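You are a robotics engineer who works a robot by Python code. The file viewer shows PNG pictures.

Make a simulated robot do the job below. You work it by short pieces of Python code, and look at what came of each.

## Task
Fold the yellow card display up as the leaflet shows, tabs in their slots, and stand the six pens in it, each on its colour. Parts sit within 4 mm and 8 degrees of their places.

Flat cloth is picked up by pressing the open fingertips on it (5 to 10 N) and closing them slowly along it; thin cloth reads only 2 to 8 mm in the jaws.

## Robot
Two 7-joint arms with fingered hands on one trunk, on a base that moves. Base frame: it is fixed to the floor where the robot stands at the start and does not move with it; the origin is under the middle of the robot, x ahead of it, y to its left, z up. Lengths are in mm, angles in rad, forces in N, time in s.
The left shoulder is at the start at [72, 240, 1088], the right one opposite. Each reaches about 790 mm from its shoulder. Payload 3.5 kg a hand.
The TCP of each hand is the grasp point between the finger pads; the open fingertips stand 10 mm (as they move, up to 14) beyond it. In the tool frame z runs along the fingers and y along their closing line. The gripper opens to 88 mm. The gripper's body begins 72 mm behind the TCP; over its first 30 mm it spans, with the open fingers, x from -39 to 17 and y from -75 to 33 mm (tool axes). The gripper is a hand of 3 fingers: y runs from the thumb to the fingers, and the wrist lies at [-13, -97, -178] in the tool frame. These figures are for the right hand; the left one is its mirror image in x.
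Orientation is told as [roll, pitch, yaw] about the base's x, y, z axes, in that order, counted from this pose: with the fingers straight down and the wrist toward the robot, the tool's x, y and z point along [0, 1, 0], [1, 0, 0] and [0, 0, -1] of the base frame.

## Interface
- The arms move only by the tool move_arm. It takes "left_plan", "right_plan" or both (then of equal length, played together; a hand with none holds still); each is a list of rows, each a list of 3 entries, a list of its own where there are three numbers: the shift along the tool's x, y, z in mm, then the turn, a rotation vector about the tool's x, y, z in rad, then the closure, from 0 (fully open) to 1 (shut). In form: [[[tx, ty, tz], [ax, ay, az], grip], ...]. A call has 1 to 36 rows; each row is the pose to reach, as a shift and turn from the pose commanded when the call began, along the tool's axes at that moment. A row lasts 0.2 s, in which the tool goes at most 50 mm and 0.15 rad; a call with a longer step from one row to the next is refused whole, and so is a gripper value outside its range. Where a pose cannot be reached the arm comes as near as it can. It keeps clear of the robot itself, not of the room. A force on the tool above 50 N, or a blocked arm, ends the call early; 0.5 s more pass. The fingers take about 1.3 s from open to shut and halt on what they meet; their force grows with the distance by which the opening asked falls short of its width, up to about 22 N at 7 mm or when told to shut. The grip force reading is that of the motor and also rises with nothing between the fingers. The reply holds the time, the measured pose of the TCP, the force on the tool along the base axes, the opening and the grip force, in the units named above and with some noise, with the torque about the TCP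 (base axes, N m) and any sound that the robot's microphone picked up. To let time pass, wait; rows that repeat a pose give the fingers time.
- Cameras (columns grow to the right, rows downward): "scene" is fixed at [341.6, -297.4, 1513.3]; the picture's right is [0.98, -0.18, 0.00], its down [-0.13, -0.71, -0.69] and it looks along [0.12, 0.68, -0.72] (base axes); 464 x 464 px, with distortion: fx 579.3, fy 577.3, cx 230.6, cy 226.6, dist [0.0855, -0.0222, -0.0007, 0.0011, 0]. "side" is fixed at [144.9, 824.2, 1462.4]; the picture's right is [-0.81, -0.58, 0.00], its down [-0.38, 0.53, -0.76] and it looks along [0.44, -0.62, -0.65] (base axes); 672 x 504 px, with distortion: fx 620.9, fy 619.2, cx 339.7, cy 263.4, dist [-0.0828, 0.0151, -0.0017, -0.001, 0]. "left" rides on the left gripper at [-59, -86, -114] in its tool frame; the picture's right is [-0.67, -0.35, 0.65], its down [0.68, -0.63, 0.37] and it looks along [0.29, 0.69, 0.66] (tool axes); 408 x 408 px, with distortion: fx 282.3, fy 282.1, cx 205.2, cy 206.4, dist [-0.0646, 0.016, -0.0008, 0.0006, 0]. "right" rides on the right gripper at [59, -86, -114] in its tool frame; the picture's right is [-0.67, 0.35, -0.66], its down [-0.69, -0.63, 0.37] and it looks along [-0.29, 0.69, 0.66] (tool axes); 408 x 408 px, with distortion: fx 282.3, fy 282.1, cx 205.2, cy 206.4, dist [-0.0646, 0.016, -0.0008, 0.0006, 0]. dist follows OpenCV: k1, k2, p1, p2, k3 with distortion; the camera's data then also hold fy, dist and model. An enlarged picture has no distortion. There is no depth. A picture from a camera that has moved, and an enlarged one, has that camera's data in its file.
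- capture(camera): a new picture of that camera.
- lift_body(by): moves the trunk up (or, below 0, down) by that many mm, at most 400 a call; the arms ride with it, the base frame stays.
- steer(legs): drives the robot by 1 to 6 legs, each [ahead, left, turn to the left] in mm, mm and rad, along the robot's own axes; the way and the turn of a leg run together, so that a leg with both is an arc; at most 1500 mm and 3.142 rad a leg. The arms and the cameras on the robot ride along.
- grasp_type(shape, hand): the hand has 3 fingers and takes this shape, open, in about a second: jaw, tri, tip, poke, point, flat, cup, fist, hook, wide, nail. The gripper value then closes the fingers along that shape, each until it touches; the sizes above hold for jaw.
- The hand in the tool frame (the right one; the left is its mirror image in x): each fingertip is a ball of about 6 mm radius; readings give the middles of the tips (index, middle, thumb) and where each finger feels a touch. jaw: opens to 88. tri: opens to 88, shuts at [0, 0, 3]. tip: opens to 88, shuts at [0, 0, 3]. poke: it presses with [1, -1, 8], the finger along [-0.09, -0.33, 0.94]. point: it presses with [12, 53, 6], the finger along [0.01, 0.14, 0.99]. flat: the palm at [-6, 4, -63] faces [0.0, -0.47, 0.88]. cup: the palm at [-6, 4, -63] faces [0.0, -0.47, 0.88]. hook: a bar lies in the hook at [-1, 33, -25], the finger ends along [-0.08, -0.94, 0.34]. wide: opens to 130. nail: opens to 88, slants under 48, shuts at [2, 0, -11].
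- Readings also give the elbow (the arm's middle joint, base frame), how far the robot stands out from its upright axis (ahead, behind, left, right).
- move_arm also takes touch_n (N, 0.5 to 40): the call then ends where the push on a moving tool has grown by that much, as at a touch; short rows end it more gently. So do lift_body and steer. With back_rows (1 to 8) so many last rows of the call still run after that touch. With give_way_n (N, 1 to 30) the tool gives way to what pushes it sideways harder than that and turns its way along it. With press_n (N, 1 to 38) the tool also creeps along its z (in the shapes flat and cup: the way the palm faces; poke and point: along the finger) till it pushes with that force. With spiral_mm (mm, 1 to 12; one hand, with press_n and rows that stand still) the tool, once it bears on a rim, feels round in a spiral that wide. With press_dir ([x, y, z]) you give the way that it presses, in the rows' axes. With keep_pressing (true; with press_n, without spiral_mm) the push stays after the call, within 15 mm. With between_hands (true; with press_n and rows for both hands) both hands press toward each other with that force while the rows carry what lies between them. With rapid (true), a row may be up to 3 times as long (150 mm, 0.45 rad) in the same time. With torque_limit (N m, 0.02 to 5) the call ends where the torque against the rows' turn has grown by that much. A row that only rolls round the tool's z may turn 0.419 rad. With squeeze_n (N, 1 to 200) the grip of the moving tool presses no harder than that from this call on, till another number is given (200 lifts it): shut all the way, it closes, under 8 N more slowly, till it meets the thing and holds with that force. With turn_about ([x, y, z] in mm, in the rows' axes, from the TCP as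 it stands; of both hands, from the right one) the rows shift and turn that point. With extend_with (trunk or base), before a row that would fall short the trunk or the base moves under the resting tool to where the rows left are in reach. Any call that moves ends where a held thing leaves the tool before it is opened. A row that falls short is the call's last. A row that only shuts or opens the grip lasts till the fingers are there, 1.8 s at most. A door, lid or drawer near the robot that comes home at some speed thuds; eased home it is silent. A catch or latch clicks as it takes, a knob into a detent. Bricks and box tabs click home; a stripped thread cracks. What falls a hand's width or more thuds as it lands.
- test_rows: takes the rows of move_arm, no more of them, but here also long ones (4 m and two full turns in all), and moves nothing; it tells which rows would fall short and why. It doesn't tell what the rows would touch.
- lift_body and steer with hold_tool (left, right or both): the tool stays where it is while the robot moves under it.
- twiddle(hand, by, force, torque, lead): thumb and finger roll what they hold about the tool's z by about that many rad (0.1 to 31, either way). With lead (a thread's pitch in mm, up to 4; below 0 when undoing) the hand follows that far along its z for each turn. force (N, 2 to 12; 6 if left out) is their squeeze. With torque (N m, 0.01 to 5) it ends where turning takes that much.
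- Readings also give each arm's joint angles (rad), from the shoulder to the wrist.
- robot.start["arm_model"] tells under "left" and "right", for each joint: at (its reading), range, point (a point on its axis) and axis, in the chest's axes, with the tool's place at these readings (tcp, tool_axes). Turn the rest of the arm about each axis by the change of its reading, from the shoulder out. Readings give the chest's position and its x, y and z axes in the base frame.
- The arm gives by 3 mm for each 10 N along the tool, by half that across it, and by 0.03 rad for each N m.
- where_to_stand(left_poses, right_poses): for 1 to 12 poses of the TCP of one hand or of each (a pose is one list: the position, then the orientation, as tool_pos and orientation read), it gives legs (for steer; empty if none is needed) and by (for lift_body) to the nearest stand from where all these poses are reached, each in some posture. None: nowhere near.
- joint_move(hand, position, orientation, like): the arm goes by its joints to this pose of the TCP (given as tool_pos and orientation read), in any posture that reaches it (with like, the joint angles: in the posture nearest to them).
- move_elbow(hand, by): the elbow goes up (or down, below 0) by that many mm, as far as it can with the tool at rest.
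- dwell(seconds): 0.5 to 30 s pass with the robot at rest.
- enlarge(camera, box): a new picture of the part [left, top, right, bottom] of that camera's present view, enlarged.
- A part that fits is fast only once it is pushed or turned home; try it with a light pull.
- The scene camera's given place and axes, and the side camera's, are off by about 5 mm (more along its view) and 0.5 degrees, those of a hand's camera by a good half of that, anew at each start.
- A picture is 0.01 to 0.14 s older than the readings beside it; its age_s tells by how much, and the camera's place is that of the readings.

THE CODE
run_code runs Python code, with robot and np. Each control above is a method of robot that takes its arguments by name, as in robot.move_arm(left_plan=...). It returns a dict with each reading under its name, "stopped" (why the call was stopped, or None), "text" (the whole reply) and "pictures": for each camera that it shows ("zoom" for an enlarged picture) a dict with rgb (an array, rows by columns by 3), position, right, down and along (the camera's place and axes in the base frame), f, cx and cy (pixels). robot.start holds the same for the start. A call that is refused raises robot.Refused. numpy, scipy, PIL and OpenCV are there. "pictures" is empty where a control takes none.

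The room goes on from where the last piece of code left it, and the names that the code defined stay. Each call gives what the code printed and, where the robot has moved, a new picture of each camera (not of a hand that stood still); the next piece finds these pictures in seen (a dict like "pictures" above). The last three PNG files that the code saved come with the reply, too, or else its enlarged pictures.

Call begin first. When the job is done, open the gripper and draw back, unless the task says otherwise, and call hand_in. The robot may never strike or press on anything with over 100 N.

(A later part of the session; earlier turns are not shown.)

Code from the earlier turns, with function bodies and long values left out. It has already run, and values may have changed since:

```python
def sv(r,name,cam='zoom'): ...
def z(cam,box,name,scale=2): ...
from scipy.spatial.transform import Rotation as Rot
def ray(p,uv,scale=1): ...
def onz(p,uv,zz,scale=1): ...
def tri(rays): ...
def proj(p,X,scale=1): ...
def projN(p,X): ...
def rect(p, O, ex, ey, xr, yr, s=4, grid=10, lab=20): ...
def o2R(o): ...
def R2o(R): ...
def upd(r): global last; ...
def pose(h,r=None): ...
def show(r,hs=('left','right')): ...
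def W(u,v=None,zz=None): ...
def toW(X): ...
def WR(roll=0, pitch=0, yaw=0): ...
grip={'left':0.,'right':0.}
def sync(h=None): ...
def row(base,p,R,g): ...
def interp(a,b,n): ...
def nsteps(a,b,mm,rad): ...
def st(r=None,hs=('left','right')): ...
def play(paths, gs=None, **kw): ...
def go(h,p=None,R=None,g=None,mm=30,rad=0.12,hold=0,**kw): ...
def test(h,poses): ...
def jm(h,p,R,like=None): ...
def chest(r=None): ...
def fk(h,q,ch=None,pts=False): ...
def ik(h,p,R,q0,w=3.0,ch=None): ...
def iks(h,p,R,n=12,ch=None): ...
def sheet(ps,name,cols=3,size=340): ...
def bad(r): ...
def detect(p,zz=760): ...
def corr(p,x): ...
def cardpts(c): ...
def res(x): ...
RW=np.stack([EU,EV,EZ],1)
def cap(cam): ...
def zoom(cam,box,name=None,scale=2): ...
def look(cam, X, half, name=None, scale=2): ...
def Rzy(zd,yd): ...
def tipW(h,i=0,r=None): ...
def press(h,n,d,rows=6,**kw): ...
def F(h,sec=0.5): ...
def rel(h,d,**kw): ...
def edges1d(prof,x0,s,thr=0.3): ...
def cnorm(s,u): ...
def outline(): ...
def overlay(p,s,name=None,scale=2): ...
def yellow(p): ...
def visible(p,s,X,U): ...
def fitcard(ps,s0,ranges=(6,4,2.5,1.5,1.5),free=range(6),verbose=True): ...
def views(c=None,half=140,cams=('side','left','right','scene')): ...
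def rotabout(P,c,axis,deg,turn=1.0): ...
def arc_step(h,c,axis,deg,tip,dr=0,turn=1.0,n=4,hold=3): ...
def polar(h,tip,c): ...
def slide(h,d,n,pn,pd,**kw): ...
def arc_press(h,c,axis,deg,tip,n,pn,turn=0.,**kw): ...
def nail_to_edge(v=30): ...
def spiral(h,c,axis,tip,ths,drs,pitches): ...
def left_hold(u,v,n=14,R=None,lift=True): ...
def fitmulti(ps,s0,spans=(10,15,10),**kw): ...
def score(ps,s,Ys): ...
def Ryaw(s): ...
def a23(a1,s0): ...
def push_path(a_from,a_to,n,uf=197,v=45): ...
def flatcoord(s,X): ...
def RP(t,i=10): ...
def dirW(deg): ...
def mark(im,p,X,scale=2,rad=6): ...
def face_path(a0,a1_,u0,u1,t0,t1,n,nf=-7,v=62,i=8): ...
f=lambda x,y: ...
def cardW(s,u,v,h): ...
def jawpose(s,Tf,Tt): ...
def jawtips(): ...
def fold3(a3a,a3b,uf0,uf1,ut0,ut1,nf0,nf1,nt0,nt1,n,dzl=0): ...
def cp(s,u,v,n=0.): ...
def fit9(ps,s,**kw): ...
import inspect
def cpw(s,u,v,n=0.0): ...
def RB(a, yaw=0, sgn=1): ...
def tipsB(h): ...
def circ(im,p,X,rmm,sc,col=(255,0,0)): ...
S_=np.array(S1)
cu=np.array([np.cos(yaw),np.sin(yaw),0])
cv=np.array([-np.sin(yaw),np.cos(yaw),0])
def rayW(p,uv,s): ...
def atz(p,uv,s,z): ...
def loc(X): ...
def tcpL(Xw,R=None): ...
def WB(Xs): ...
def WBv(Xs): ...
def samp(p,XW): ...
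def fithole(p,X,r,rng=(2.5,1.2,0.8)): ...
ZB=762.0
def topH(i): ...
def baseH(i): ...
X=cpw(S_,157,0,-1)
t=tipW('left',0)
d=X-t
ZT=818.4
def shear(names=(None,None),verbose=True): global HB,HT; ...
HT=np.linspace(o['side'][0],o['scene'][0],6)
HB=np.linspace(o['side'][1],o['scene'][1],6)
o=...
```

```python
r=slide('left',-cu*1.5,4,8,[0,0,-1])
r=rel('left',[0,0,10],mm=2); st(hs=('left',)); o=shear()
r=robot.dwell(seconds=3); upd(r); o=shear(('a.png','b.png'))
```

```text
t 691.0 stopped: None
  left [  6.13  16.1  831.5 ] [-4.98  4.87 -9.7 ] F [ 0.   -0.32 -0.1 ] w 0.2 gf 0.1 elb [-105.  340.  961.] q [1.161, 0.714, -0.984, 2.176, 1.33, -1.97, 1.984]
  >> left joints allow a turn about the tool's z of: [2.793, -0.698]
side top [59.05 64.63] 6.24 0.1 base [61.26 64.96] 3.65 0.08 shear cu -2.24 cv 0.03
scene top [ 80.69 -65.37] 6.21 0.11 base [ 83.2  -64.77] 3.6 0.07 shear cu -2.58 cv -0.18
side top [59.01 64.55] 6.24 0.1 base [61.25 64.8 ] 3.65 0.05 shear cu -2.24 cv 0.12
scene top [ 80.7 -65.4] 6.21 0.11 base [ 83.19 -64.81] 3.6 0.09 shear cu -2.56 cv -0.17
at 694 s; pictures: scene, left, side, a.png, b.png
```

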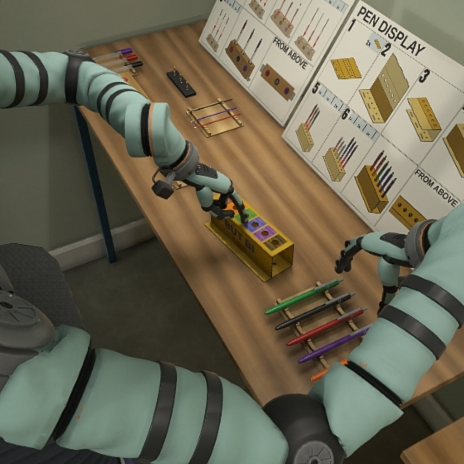

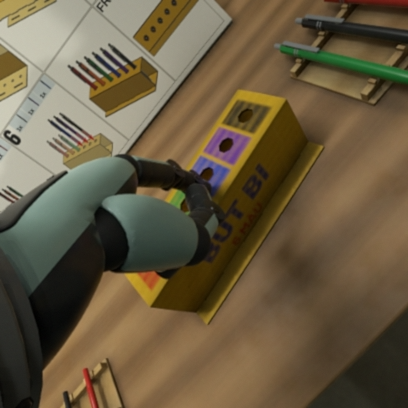

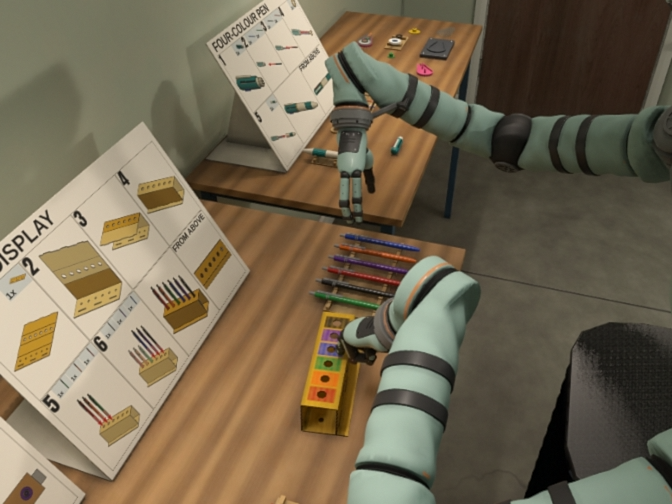

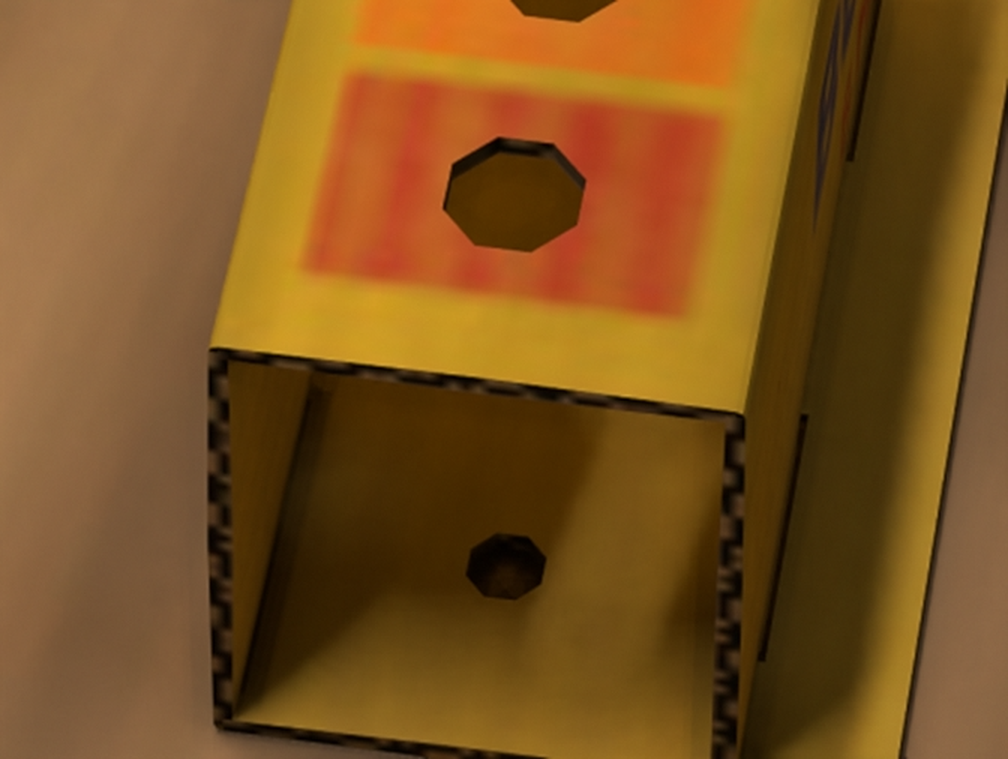

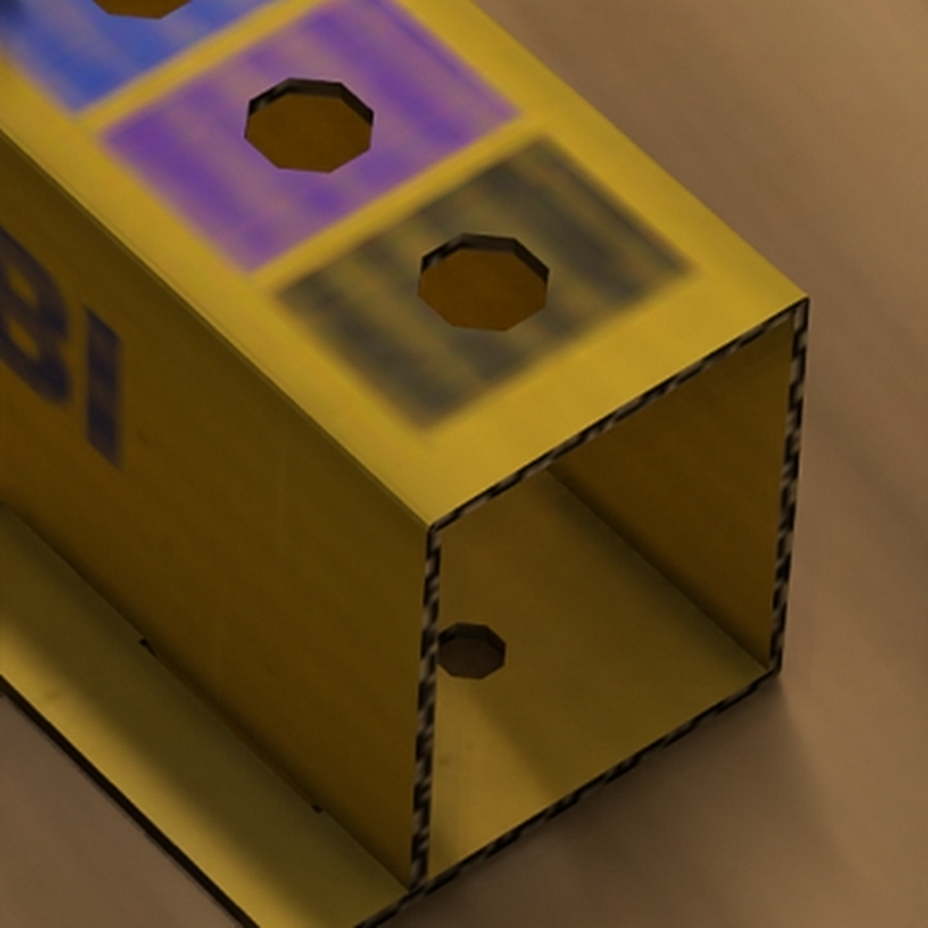

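```python
sync('left')
r=rel('left',[0,0,70]); 
r=robot.grasp_type(shape='jaw',hand='left'); upd(r); sync('left'); grip['left']=0.0
d=HB[0]-HB[5]; cv=d/np.linalg.norm(d); cv[2]=0; cu=np.array([cv[1],-cv[0],0]); print(np.degrees(np.arctan2(cu[1],cu[0])))
Oc=(HB[0]+HB[5])/2; Oc[2]=0
ang=np.radians(42)
yD=cu*np.cos(ang)+np.array([0,0,-np.sin(ang)]); zD=-cu*np.sin(ang)+np.array([0,0,-np.cos(ang)])
RD=Rzy(zD,yD)
hs=lambda g:50.3-44.5*g
def tcpD(back,z,g): return W(*(Oc+cu*(30+back)+[0,0,z]-yD*hs(g)-zD*3))
print(toW(tcpD(4,767.3,0.05)))
print(test('left',[(tcpD(10,860,0.05),RD),(tcpD(4,767,0.05),RD)])['text'])
print([q.round(2) for q in iks('left',tcpD(4,767,0.05),RD)])
st(hs=('left',))
```

```text
9.610655330540933
[ 72.5    0.04 801.7 ]
every row is in reach
left fingertips at the last pose, as now bent (base frame): [[528.0, 386.0, 766.0], [517.0, 396.0, 769.0], [462.0, 357.0, 831.0]]
[array([ 1.36,  0.44, -0.94,  1.26,  1.94, -2.12,  1.88]), array([ 1.3 ,  0.39, -0.83,  1.26,  1.9 , -2.23,  1.91]), array([ 1.94,  0.51, -1.97,  1.27, -1.39,  1.25, -2.39]), array([ 1.32,  0.41, -0.87,  1.26,  1.92, -2.19,  1.9 ]), array([ 1.44,  0.49, -1.1 ,  1.26,  2.  , -1.96,  1.82])]
t 696.0 stopped: None
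  left [  7.97  15.61 902.5 ] [-4.98  4.87 -9.81] F [ 0.   -0.32  0.4 ] w 80.4 gf 0.0 elb [ -81.  336. 1017.] q [1.349, 0.764, -0.934, 2.204, 1.6, -2.068, 2.089]
at 696 s; pictures: scene, left, side
```

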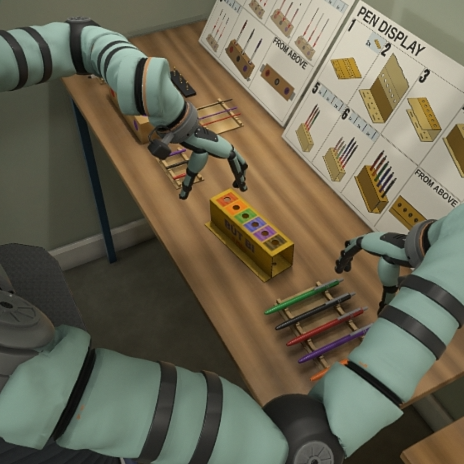

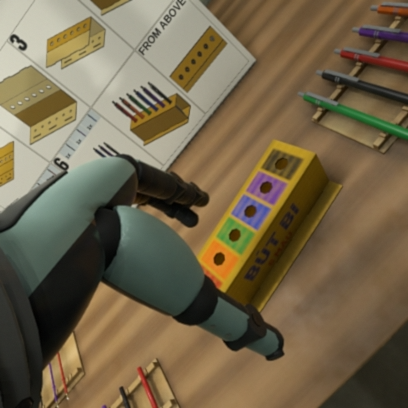

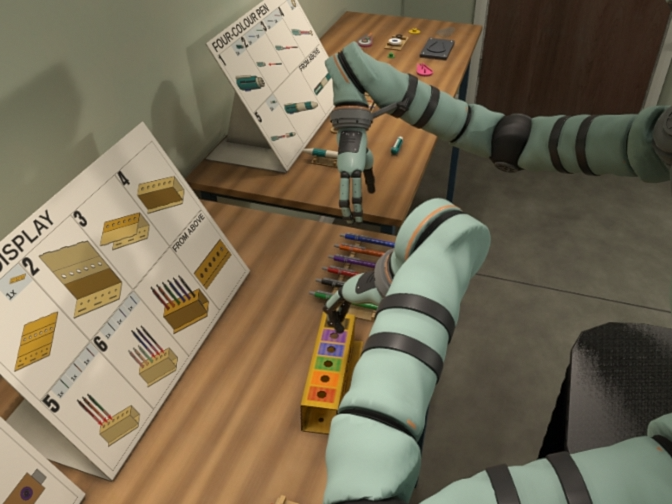

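```python
r=go('left',tcpD(12,860,0.05),RD,g=0.05)
r=go('left',tcpD(8,778,0.05),RD,g=0.05,mm=15,hold=2); st(hs=('left',))
for i in range(3): 
    t=tipW('left',i); print(i,round((t-Oc)@cu,1),round((t-Oc)@cv,1),round(t[2],1))
pS=look('side',W(*(Oc+[0,0,795])),80,'a.png'); pC=look('scene',W(*(Oc+[0,0,795])),80,'b.png')
```

```text
t 699.5 stopped: None
  left [ 75.87  -1.22 812.9 ] [-0.17 42.17  9.27] F [-0.14  0.06 -0.54] w 81.1 gf 0.0 elb [ -61.  251. 1005.] q [1.424, 0.475, -1.026, 1.264, 2.0, -2.054, 1.866]
  >> left joints allow a turn about the tool's z of: [1.745, -1.047]
0 36.9 -7.9 777.8
1 37.2 6.8 778.2
2 -34.3 -2.5 844.1
at 699 s; pictures: scene, left, side, a.png, b.png
```

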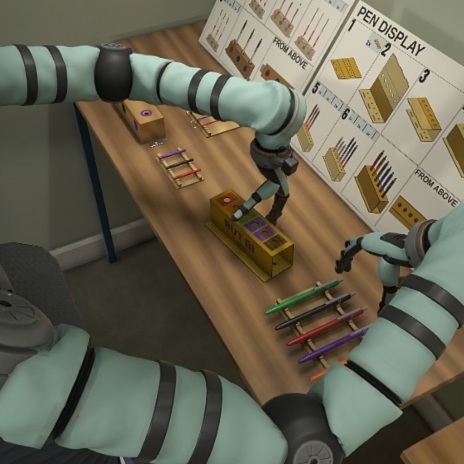

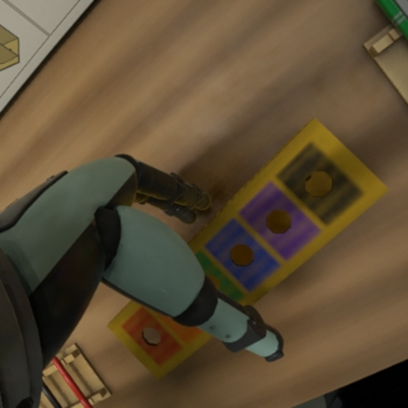

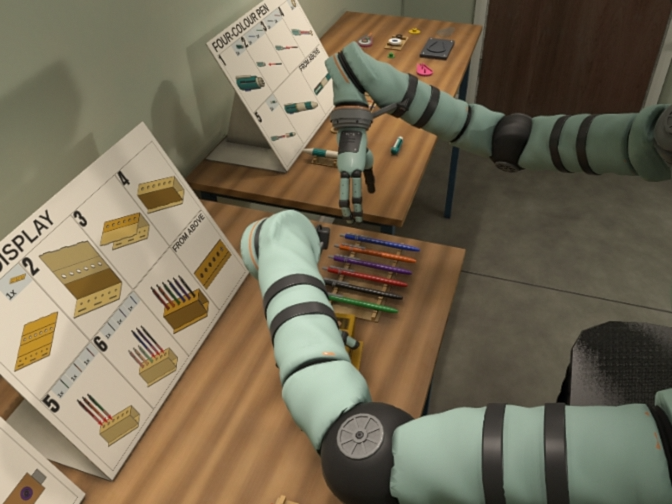

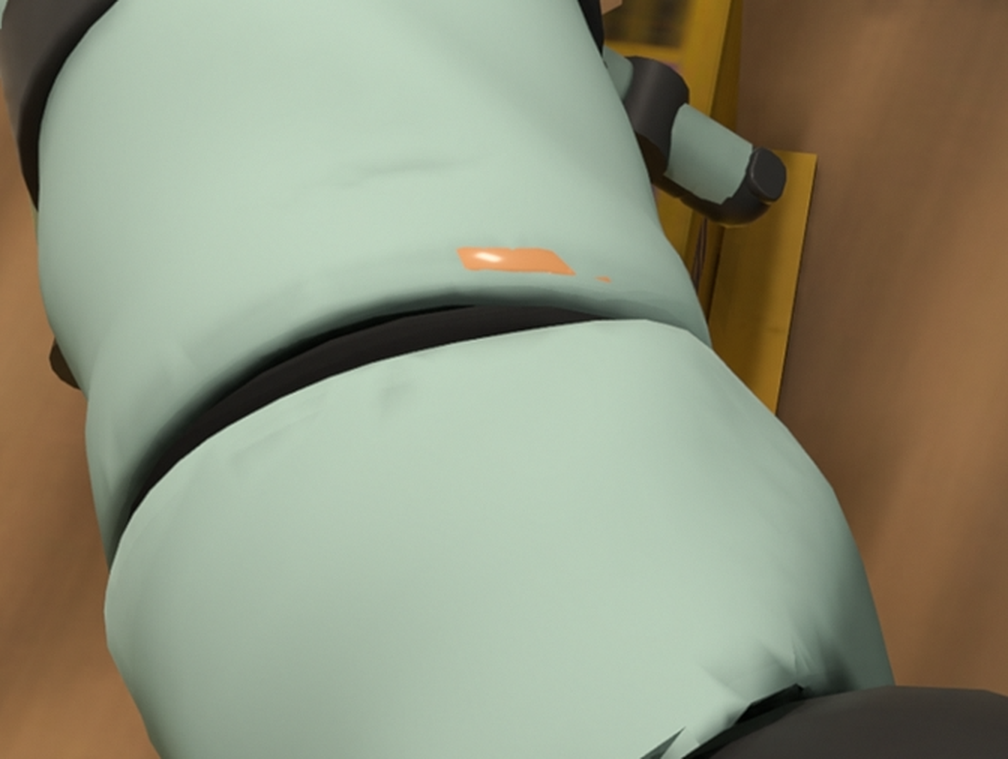

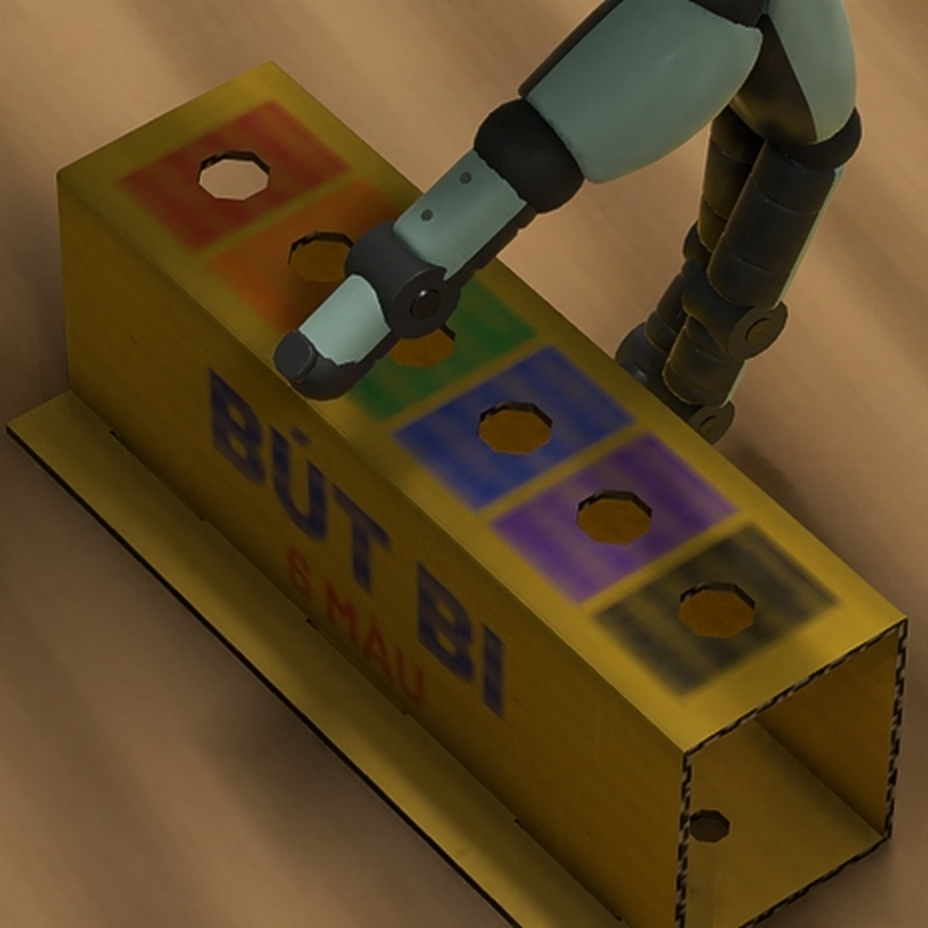

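```python
def shearC(name=None):
    global HT,HB
    i=5; a,b=HT[i].copy(),HB[i].copy(); a[2]=ZT; b[2]=ZB
    p=look('scene',W(*(a+b)/2),45,name)
    A,ra,ea=fithole(p,a,6.2); B,rb,eb=fithole(p,b,3.6); d=A-B
    print('top',A[:2].round(2),round(ra,2),round(ea,2),'base',B[:2].round(2),round(rb,2),round(eb,2),'shear cu %.2f cv %.2f'%(d@cu,d@cv))
    return p
def tipsC(h):
    for i in range(3): 
        t=tipW(h,i); print('   tip',i,round((t-Oc)@cu,1),round((t-Oc)@cv,1),round(t[2],1))
r=go('left',tcpD(3.0,768.5,0.15),RD,g=0.15,mm=3,hold=2); st(hs=('left',)); tipsC('left'); shearC()
r=go('left',g=0.225,hold=4,squeeze_n=8); st(hs=('left',)); tipsC('left'); shearC('a.png')
pC=look('scene',W(*(Oc+[0,0,795])),80,'b.png')
```

```text
t 700.9 stopped: None
  left [ 73.08  -0.43 800.8 ] [-0.17 42.17  9.27] F [ 0.19 -0.26  0.16] w 77.0 gf 0.0 elb [-66. 246. 995.] q [1.398, 0.469, -1.03, 1.267, 1.965, -2.028, 1.85]
  >> left joints allow a turn about the tool's z of: [1.745, -1.047]
   tip 0 27.2 -5.5 770.6
   tip 1 30.7 7.5 770.3
   tip 2 -34.4 -0.5 828.2
top [ 82.1  -66.04] 6.13 0.4 base [ 85.24 -65.4 ] 3.72 0.26 shear cu -3.20 cv -0.11
t 703.2 stopped: None
  left [ 73.2   -0.37 801.2 ] [-0.17 42.17  9.27] F [-0.04 -0.19  0.45] w 70.4 gf 4.6 elb [-64. 248. 996.] q [1.398, 0.468, -1.03, 1.265, 1.967, -2.03, 1.848]
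  >> left_touch: [-, [9.4, 33.9, 6.2], [-0.2, -32.9, 5.3]]
  >> left joints allow a turn about the tool's z of: [1.745, -1.047]
   tip 0 28.9 -5.1 769.1
   tip 1 26.5 8.2 774.4
   tip 2 -28.3 -0.8 824.3
top [ 80.9  -66.38] 6.25 0.34 base [ 82.16 -63.33] 3.36 0.41 shear cu -1.75 cv -2.79
at 703 s; pictures: scene, left, side, a.png, b.png
```

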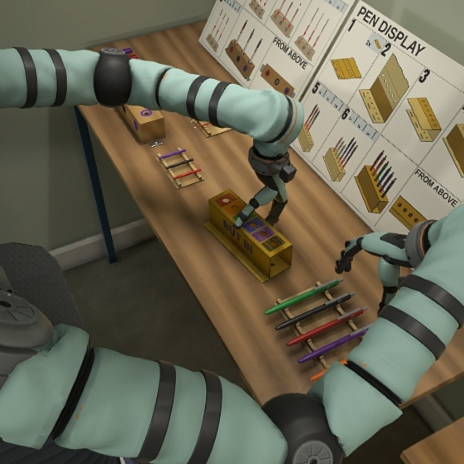

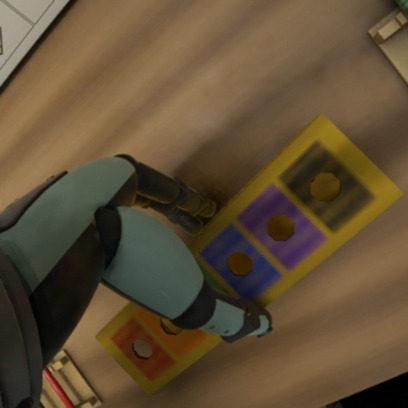

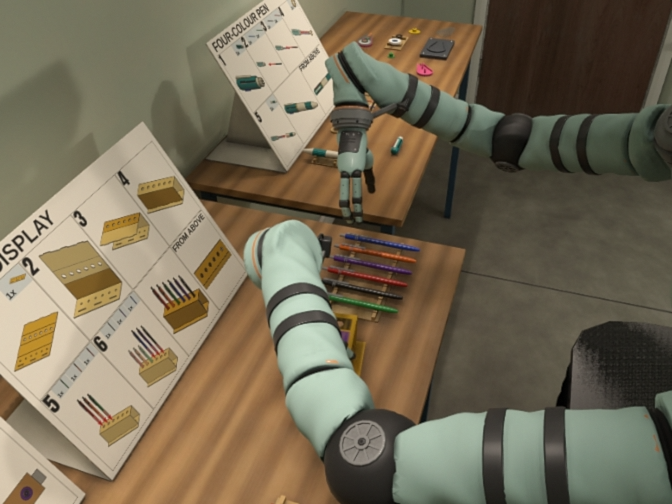

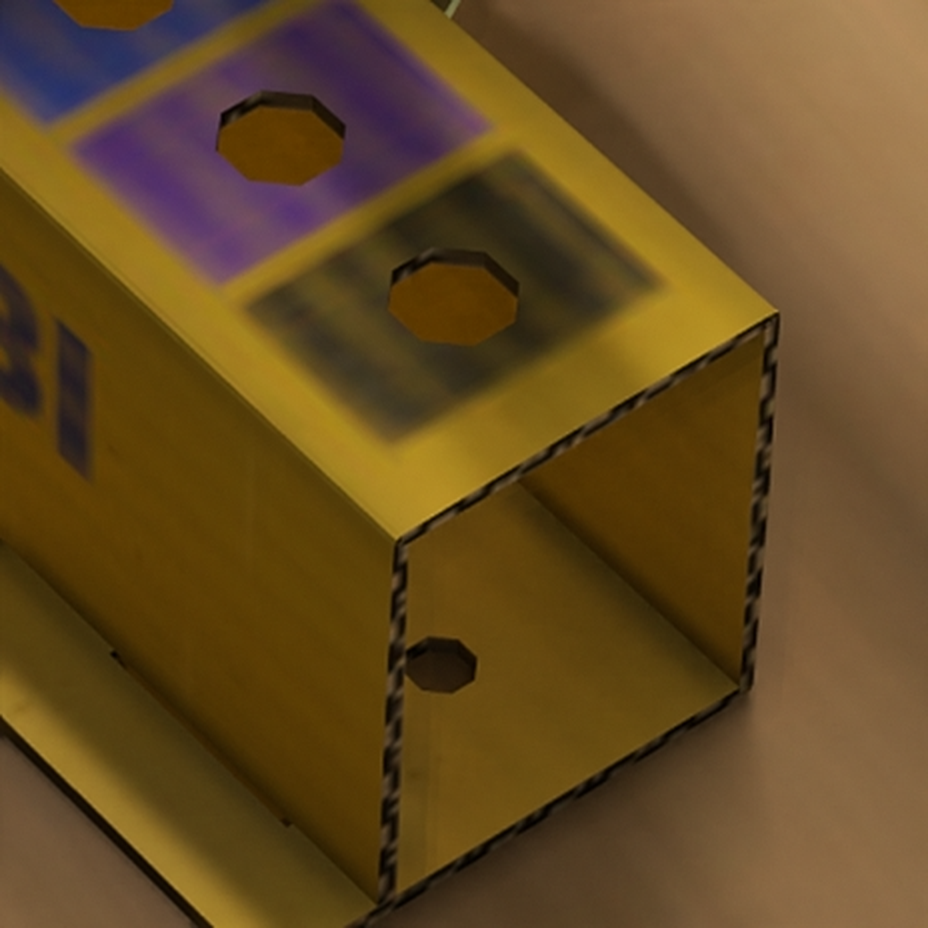

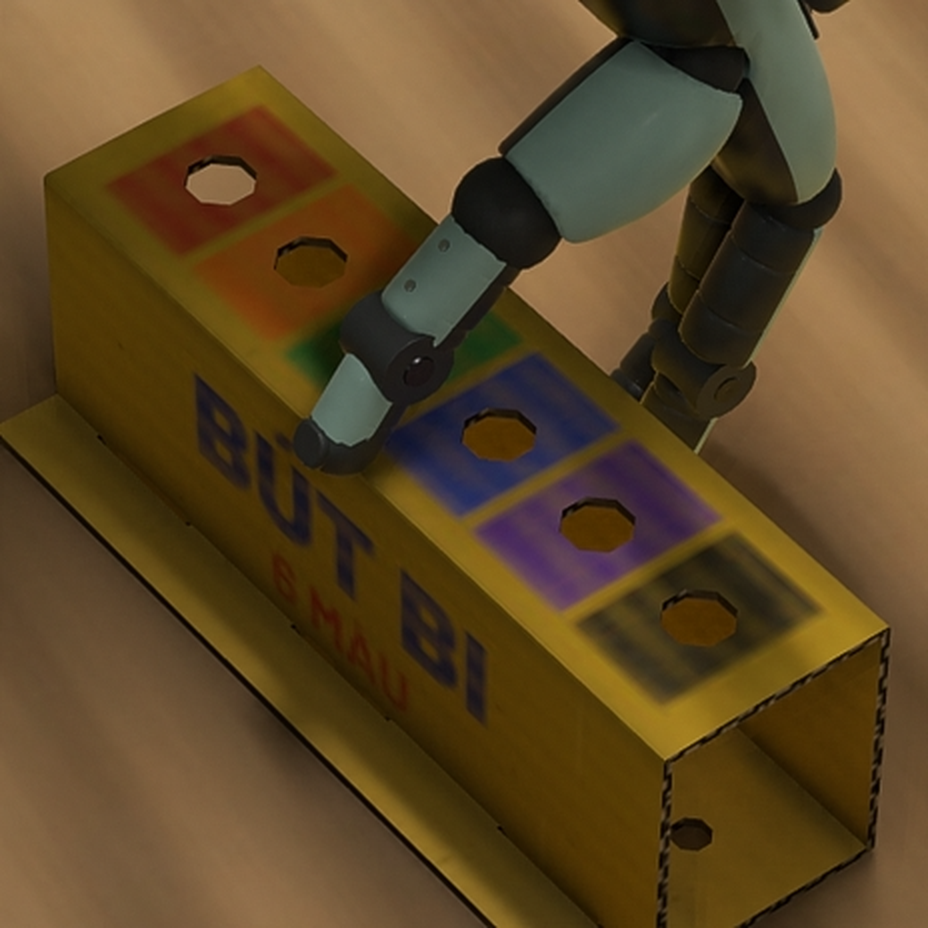

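```python
def findhole(p,X,r,span=7):
    X=np.array(X,float); th=np.linspace(0,2*np.pi,32,endpoint=False); D=np.stack([np.cos(th),np.sin(th),0*th],1)
    g=np.arange(-span,span+.01,0.5); C=X+np.stack(list(np.meshgrid(g,g))+[np.zeros((len(g),len(g)))],-1).reshape(-1,3)
    a=np.sqrt(samp(p,C[:,None,:]+D[None]*(r-0.7))+4); b=np.sqrt(samp(p,C[:,None,:]+D[None]*(r+0.7))+4)
    sc=np.minimum(np.linalg.norm(a-b,axis=2),2.5).mean(1)
    return fithole(p,C[sc.argmax()],r,rng=(1.2,0.8))
def shearC(name=None):
    i=5; a,b=HT[i].copy(),HB[i].copy(); a[2]=ZT; b[2]=ZB
    p=look('scene',W(*(a+b)/2),45,name)
    A,ra,ea=findhole(p,a,6.2); B,rb,eb=findhole(p,b,3.6); d=A-B
    print('top',A[:2].round(2),round(ra,2),round(ea,2),'base',B[:2].round(2),round(rb,2),round(eb,2),'shear cu %.2f cv %.2f'%(d@cu,d@cv))
    return p
p=shearC()
print(F('left',0.6)); st(hs=('left',))
```

```text
top [ 77.25 -65.54] 6.14 0.12 base [ 79.66 -65.03] 3.62 0.07 shear cu -2.47 cv -0.10
[-0.33 -0.14  1.81]
t 703.8 stopped: None
  left [ 73.11  -0.34 801.3 ] [-0.17 42.17  9.27] F [-0.33 -0.14  1.81] w 70.0 gf 5.1 elb [-64. 248. 996.] q [1.398, 0.469, -1.03, 1.265, 1.967, -2.03, 1.85]
  >> left_touch: [-, [9.8, 34.3, 6.7], [-0.8, -32.1, 5.3]]
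at 704 s; pictures: scene, side, 863_zoom.png
```

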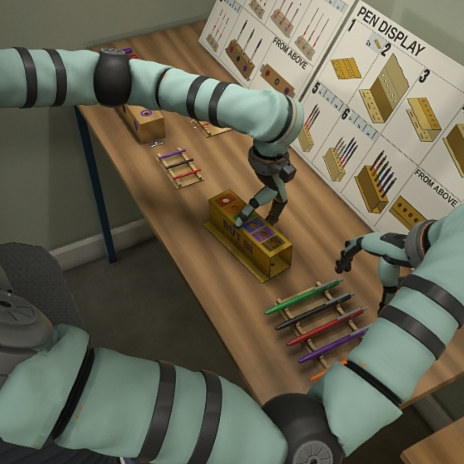

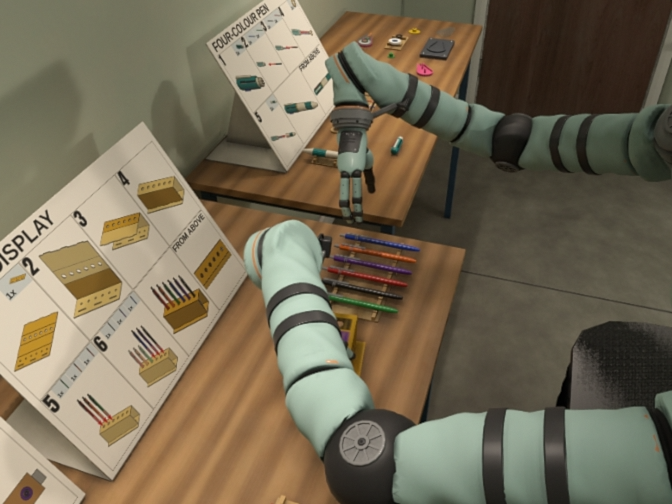

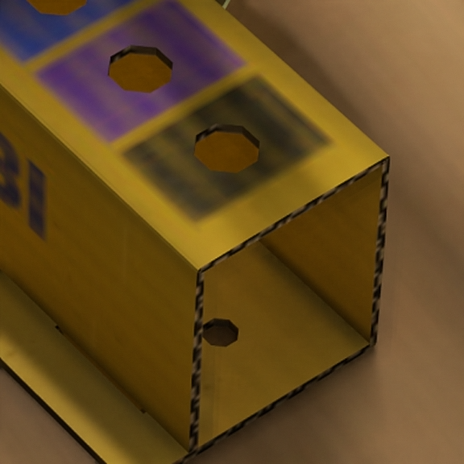

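```python
r=go('left',g=0.265,hold=4,squeeze_n=14); st(hs=('left',)); tipsC('left'); shearC()
print(F('left',3)); st(hs=('left',)); shearC('a.png')
```

```text
t 705.0 stopped: None
  left [ 73.11  -0.34 801.3 ] [-0.17 42.17  9.27] F [-0.34 -0.22  1.99] w 70.0 gf 5.8 elb [-64. 248. 996.] q [1.398, 0.469, -1.03, 1.265, 1.967, -2.03, 1.85]
  >> left_touch: [-, [8.8, 34.5, 7.4], [0.5, -32.1, 6.1]]
  >> left joints allow a turn about the tool's z of: [1.745, -1.047]
   tip 0 28.8 -5.1 769.2
   tip 1 26.4 8.3 774.5
   tip 2 -28.4 -0.7 824.4
top [ 77.32 -65.51] 6.16 0.13 base [ 79.72 -65.02] 3.62 0.07 shear cu -2.45 cv -0.09
[-0.33 -0.19  1.91]
t 708.0 stopped: None
  left [ 73.11  -0.34 801.3 ] [-0.17 42.17  9.27] F [-0.33 -0.19  1.91] w 70.0 gf 5.4 elb [-64. 248. 996.] q [1.4, 0.469, -1.03, 1.265, 1.967, -2.03, 1.85]
  >> left_touch: [-, [9.5, 33.8, 7.2], [0.2, -31.9, 5.8]]
top [ 77.33 -65.53] 6.14 0.12 base [ 79.72 -65.02] 3.62 0.07 shear cu -2.44 cv -0.10
at 708 s; pictures: scene, side, a.png
```

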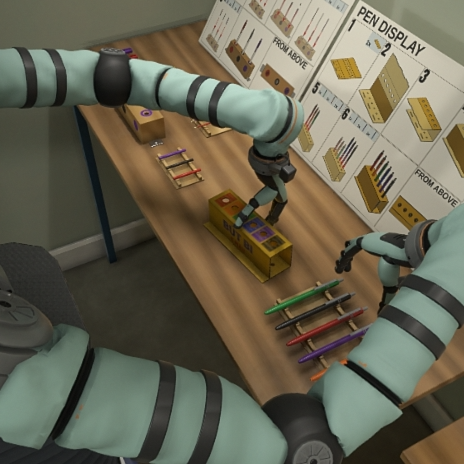

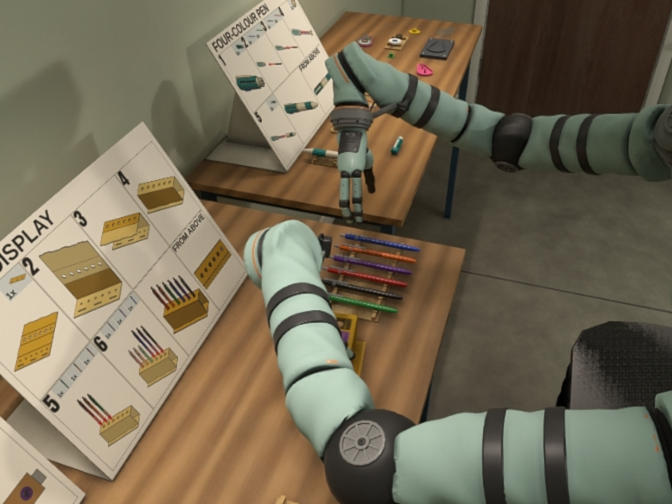

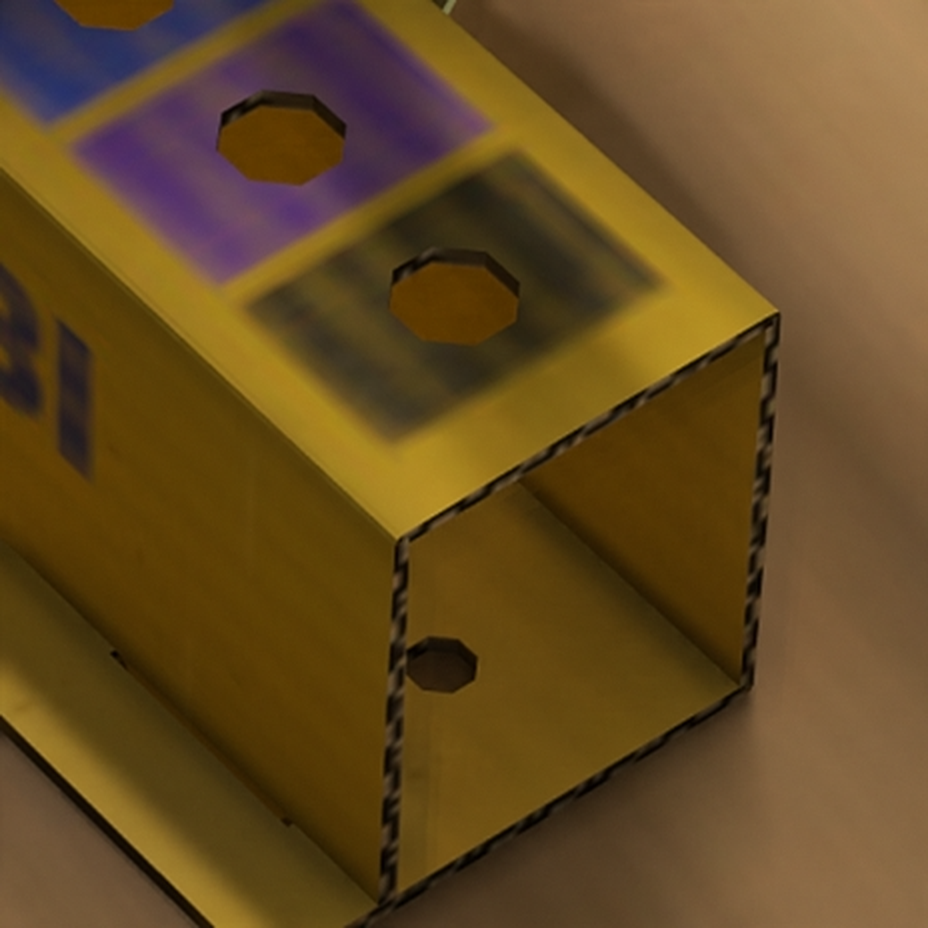

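```python
r=go('left',tcpD(5.0,770,0.08),RD,g=0.08,mm=2,hold=2,squeeze_n=200); st(hs=('left',))
r=go('left',tcpD(12,870,0.08),RD,g=0.08,mm=15); shearC()
import types
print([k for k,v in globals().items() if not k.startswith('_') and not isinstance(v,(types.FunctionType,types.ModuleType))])
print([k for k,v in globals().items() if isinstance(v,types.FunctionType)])
```

```text
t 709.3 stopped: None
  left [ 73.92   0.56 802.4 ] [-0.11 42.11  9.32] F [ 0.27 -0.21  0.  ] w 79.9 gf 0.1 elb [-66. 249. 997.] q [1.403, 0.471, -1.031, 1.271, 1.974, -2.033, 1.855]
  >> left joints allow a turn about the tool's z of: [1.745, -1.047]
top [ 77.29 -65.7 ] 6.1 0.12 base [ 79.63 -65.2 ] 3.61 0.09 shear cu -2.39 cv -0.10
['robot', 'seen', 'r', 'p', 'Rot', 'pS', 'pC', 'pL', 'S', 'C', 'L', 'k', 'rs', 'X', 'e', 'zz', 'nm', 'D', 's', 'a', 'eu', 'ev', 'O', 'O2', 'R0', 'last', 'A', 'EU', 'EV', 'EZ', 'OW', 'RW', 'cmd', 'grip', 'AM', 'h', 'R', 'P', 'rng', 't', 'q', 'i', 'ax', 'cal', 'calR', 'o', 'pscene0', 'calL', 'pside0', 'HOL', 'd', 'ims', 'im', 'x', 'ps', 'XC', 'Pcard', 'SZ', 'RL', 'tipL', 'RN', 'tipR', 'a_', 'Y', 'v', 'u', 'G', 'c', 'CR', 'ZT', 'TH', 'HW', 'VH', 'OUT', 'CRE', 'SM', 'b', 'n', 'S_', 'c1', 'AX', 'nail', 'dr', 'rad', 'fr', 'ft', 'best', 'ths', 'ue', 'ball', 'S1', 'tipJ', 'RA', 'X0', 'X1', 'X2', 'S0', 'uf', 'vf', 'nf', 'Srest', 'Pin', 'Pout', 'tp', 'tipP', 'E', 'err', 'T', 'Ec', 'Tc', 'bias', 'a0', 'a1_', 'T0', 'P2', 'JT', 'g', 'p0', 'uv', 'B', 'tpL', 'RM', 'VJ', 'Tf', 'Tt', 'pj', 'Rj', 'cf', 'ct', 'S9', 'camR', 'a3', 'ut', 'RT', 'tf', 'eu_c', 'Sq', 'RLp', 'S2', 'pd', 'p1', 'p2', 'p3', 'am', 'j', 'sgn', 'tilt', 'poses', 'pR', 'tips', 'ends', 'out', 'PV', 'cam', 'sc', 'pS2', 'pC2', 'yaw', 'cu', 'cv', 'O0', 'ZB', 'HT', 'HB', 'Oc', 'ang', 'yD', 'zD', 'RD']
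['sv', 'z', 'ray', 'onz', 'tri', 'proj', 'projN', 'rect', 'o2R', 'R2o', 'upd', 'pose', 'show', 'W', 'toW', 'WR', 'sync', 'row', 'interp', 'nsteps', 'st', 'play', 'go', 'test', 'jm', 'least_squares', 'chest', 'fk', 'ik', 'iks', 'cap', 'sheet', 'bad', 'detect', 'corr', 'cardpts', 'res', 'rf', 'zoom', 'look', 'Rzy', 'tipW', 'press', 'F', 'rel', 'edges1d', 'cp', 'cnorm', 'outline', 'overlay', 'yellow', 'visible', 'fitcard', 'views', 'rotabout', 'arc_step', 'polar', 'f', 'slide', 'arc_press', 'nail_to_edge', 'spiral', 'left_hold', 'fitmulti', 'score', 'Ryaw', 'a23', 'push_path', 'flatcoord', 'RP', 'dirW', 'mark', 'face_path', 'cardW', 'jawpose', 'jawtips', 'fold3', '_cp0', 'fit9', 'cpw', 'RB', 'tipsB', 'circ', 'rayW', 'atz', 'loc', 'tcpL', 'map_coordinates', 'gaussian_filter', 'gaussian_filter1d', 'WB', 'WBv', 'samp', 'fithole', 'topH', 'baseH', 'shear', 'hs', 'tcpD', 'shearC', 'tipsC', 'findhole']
at 711 s; pictures: scene, left, side, 876_zoom.png
```

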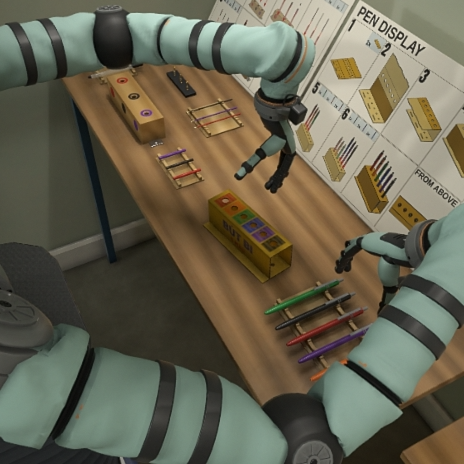

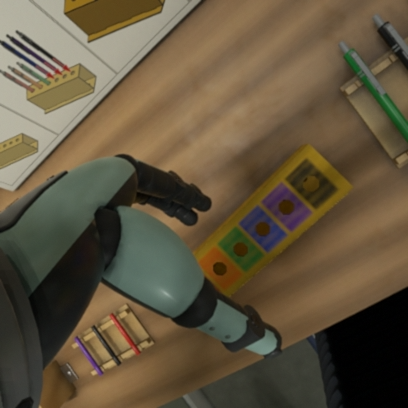

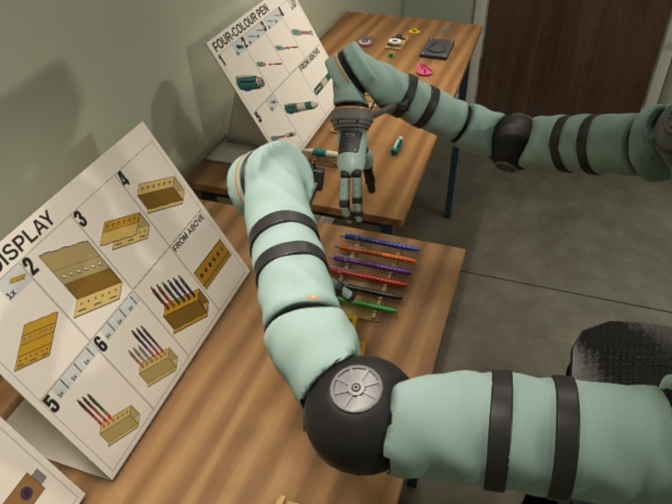

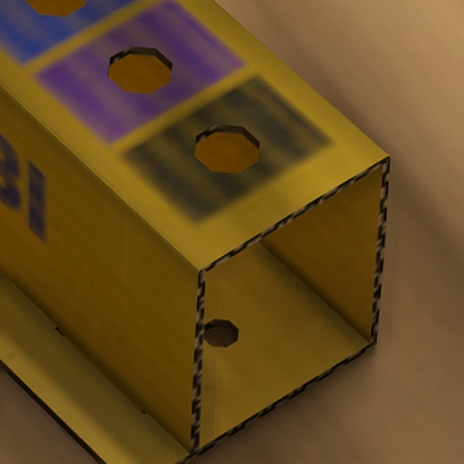

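```python
for k in ['Sq','S2','S9','S0','Srest','S_','a3','ut','tf','cf','ct','Tf','Tt','VJ','TH','HW','CRE','CR']:
    try: print(k,np.round(np.array(globals()[k],float),2).tolist())
    except Exception as e: print(k,type(globals()[k]))
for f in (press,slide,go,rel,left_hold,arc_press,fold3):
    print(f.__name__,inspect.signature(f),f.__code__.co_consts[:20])
```

```text
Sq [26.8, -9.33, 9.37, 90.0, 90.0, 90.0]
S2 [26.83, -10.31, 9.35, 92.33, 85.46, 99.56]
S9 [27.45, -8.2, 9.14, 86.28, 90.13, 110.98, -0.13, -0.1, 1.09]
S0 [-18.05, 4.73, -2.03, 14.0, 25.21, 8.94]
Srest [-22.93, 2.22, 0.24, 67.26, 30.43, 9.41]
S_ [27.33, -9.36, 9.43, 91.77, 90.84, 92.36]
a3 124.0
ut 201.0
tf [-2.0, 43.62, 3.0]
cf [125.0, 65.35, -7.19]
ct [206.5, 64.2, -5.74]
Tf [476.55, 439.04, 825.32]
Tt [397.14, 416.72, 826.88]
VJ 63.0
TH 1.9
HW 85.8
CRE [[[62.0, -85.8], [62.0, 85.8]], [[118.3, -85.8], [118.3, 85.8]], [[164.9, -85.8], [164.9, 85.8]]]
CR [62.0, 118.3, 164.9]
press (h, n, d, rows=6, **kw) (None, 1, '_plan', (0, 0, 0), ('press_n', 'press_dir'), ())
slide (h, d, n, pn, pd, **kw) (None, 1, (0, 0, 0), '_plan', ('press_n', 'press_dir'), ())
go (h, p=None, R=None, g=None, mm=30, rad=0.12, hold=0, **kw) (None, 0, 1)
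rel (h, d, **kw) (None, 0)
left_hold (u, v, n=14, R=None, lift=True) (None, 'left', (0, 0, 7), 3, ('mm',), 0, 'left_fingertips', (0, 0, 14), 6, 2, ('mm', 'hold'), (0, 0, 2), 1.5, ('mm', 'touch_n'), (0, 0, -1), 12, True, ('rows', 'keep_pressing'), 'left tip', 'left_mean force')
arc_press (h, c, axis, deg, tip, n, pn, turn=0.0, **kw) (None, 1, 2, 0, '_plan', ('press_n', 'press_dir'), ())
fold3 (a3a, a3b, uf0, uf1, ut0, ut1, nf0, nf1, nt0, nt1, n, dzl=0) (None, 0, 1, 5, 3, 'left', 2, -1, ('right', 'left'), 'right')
at 711 s; pictures: none, as the robot has not moved
```

```python
def RyW(deg):
    return RW@Rot.from_rotvec(np.radians(deg)*cv).as_matrix()@RW.T
HT=HT+np.array([-3.4,-0.3,0]); HB=HB+np.array([-3.5,-0.3,0])
RL=WR(0,0,9.6-40); RRp=RyW(-6)@WR(0,0,9.6+40)
print(RW.T@RRp[:,2])
r=go('left',W(20,110,930),RL,g=0.08)
r=go('right',W(10,-150,920),RRp)
for h in ('left','right'):
    r=robot.grasp_type(shape='point',hand=h); upd(r); sync(h); grip[h]=0.0
st()
def shear(names=(None,None),verbose=True):
    global HT,HB,cu,cv,Oc
    out={}
    for cam,i,nm in (('side',0,names[0]),('scene',5,names[1])):
        a,b=HT[i].copy(),HB[i].copy(); a[2]=ZT; b[2]=ZB
        p=look(cam,W(*(a+b)/2),45,nm)
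        A,ra,ea=findhole(p,a,6.2); B,rb,eb=findhole(p,b,3.6)
        d=A-B; out[cam]=(A,B,max(ea,eb))
        if verbose: print(cam,'top',A[:2].round(2),round(ra,2),round(ea,2),'base',B[:2].round(2),round(rb,2),round(eb,2),'shear cu %.2f cv %.2f'%(d@cu,d@cv))
    if max(out['side'][2],out['scene'][2])<0.2 and abs(np.linalg.norm(out['side'][1]-out['scene'][1])-131.5)<1:
        HT=np.linspace(out['side'][0],out['scene'][0],6); HB=np.linspace(out['side'][1],out['scene'][1],6)
        d=HB[0]-HB[5]; cv=d/np.linalg.norm(d); cu=np.array([cv[1],-cv[0],0]); Oc=(HB[0]+HB[5])/2; Oc[2]=0
        if verbose: print('updated; yaw %.2f'%np.degrees(np.arctan2(cu[1],cu[0])),Oc.round(2))
    return out
o=shear()
```

```text
[ 0.1   0.02 -0.99]
t 718.3 stopped: None
  left [ 19.18 110.2  931.9 ] [  0.17   0.11 -30.27] F [0.09 0.29 0.1 ] w 0.0 gf 0.2 elb [-144.  409.  979.] q [1.019, 0.953, -0.487, 2.29, 1.649, -1.922, 1.321]
  right [   7.84 -149.22  919.3 ] [-3.84 -4.41 49.83] F [-0.56 -0.45 -0.5 ] w 0.1 gf 0.0 elb [-168. -408.  889.] q [0.789, 0.649, -0.199, 2.311, 1.688, -2.105, 0.878]
side top [55.66 64.22] 6.24 0.11 base [57.85 64.46] 3.65 0.08 shear cu -2.21 cv 0.13
scene top [ 84.52 -70.82] 6.04 0.43 base [ 82.85 -63.43] 3.64 0.23 shear cu 0.42 cv -7.56
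at 718 s; pictures: scene, right, left, side, 883_zoom.png, 885_zoom.png
```

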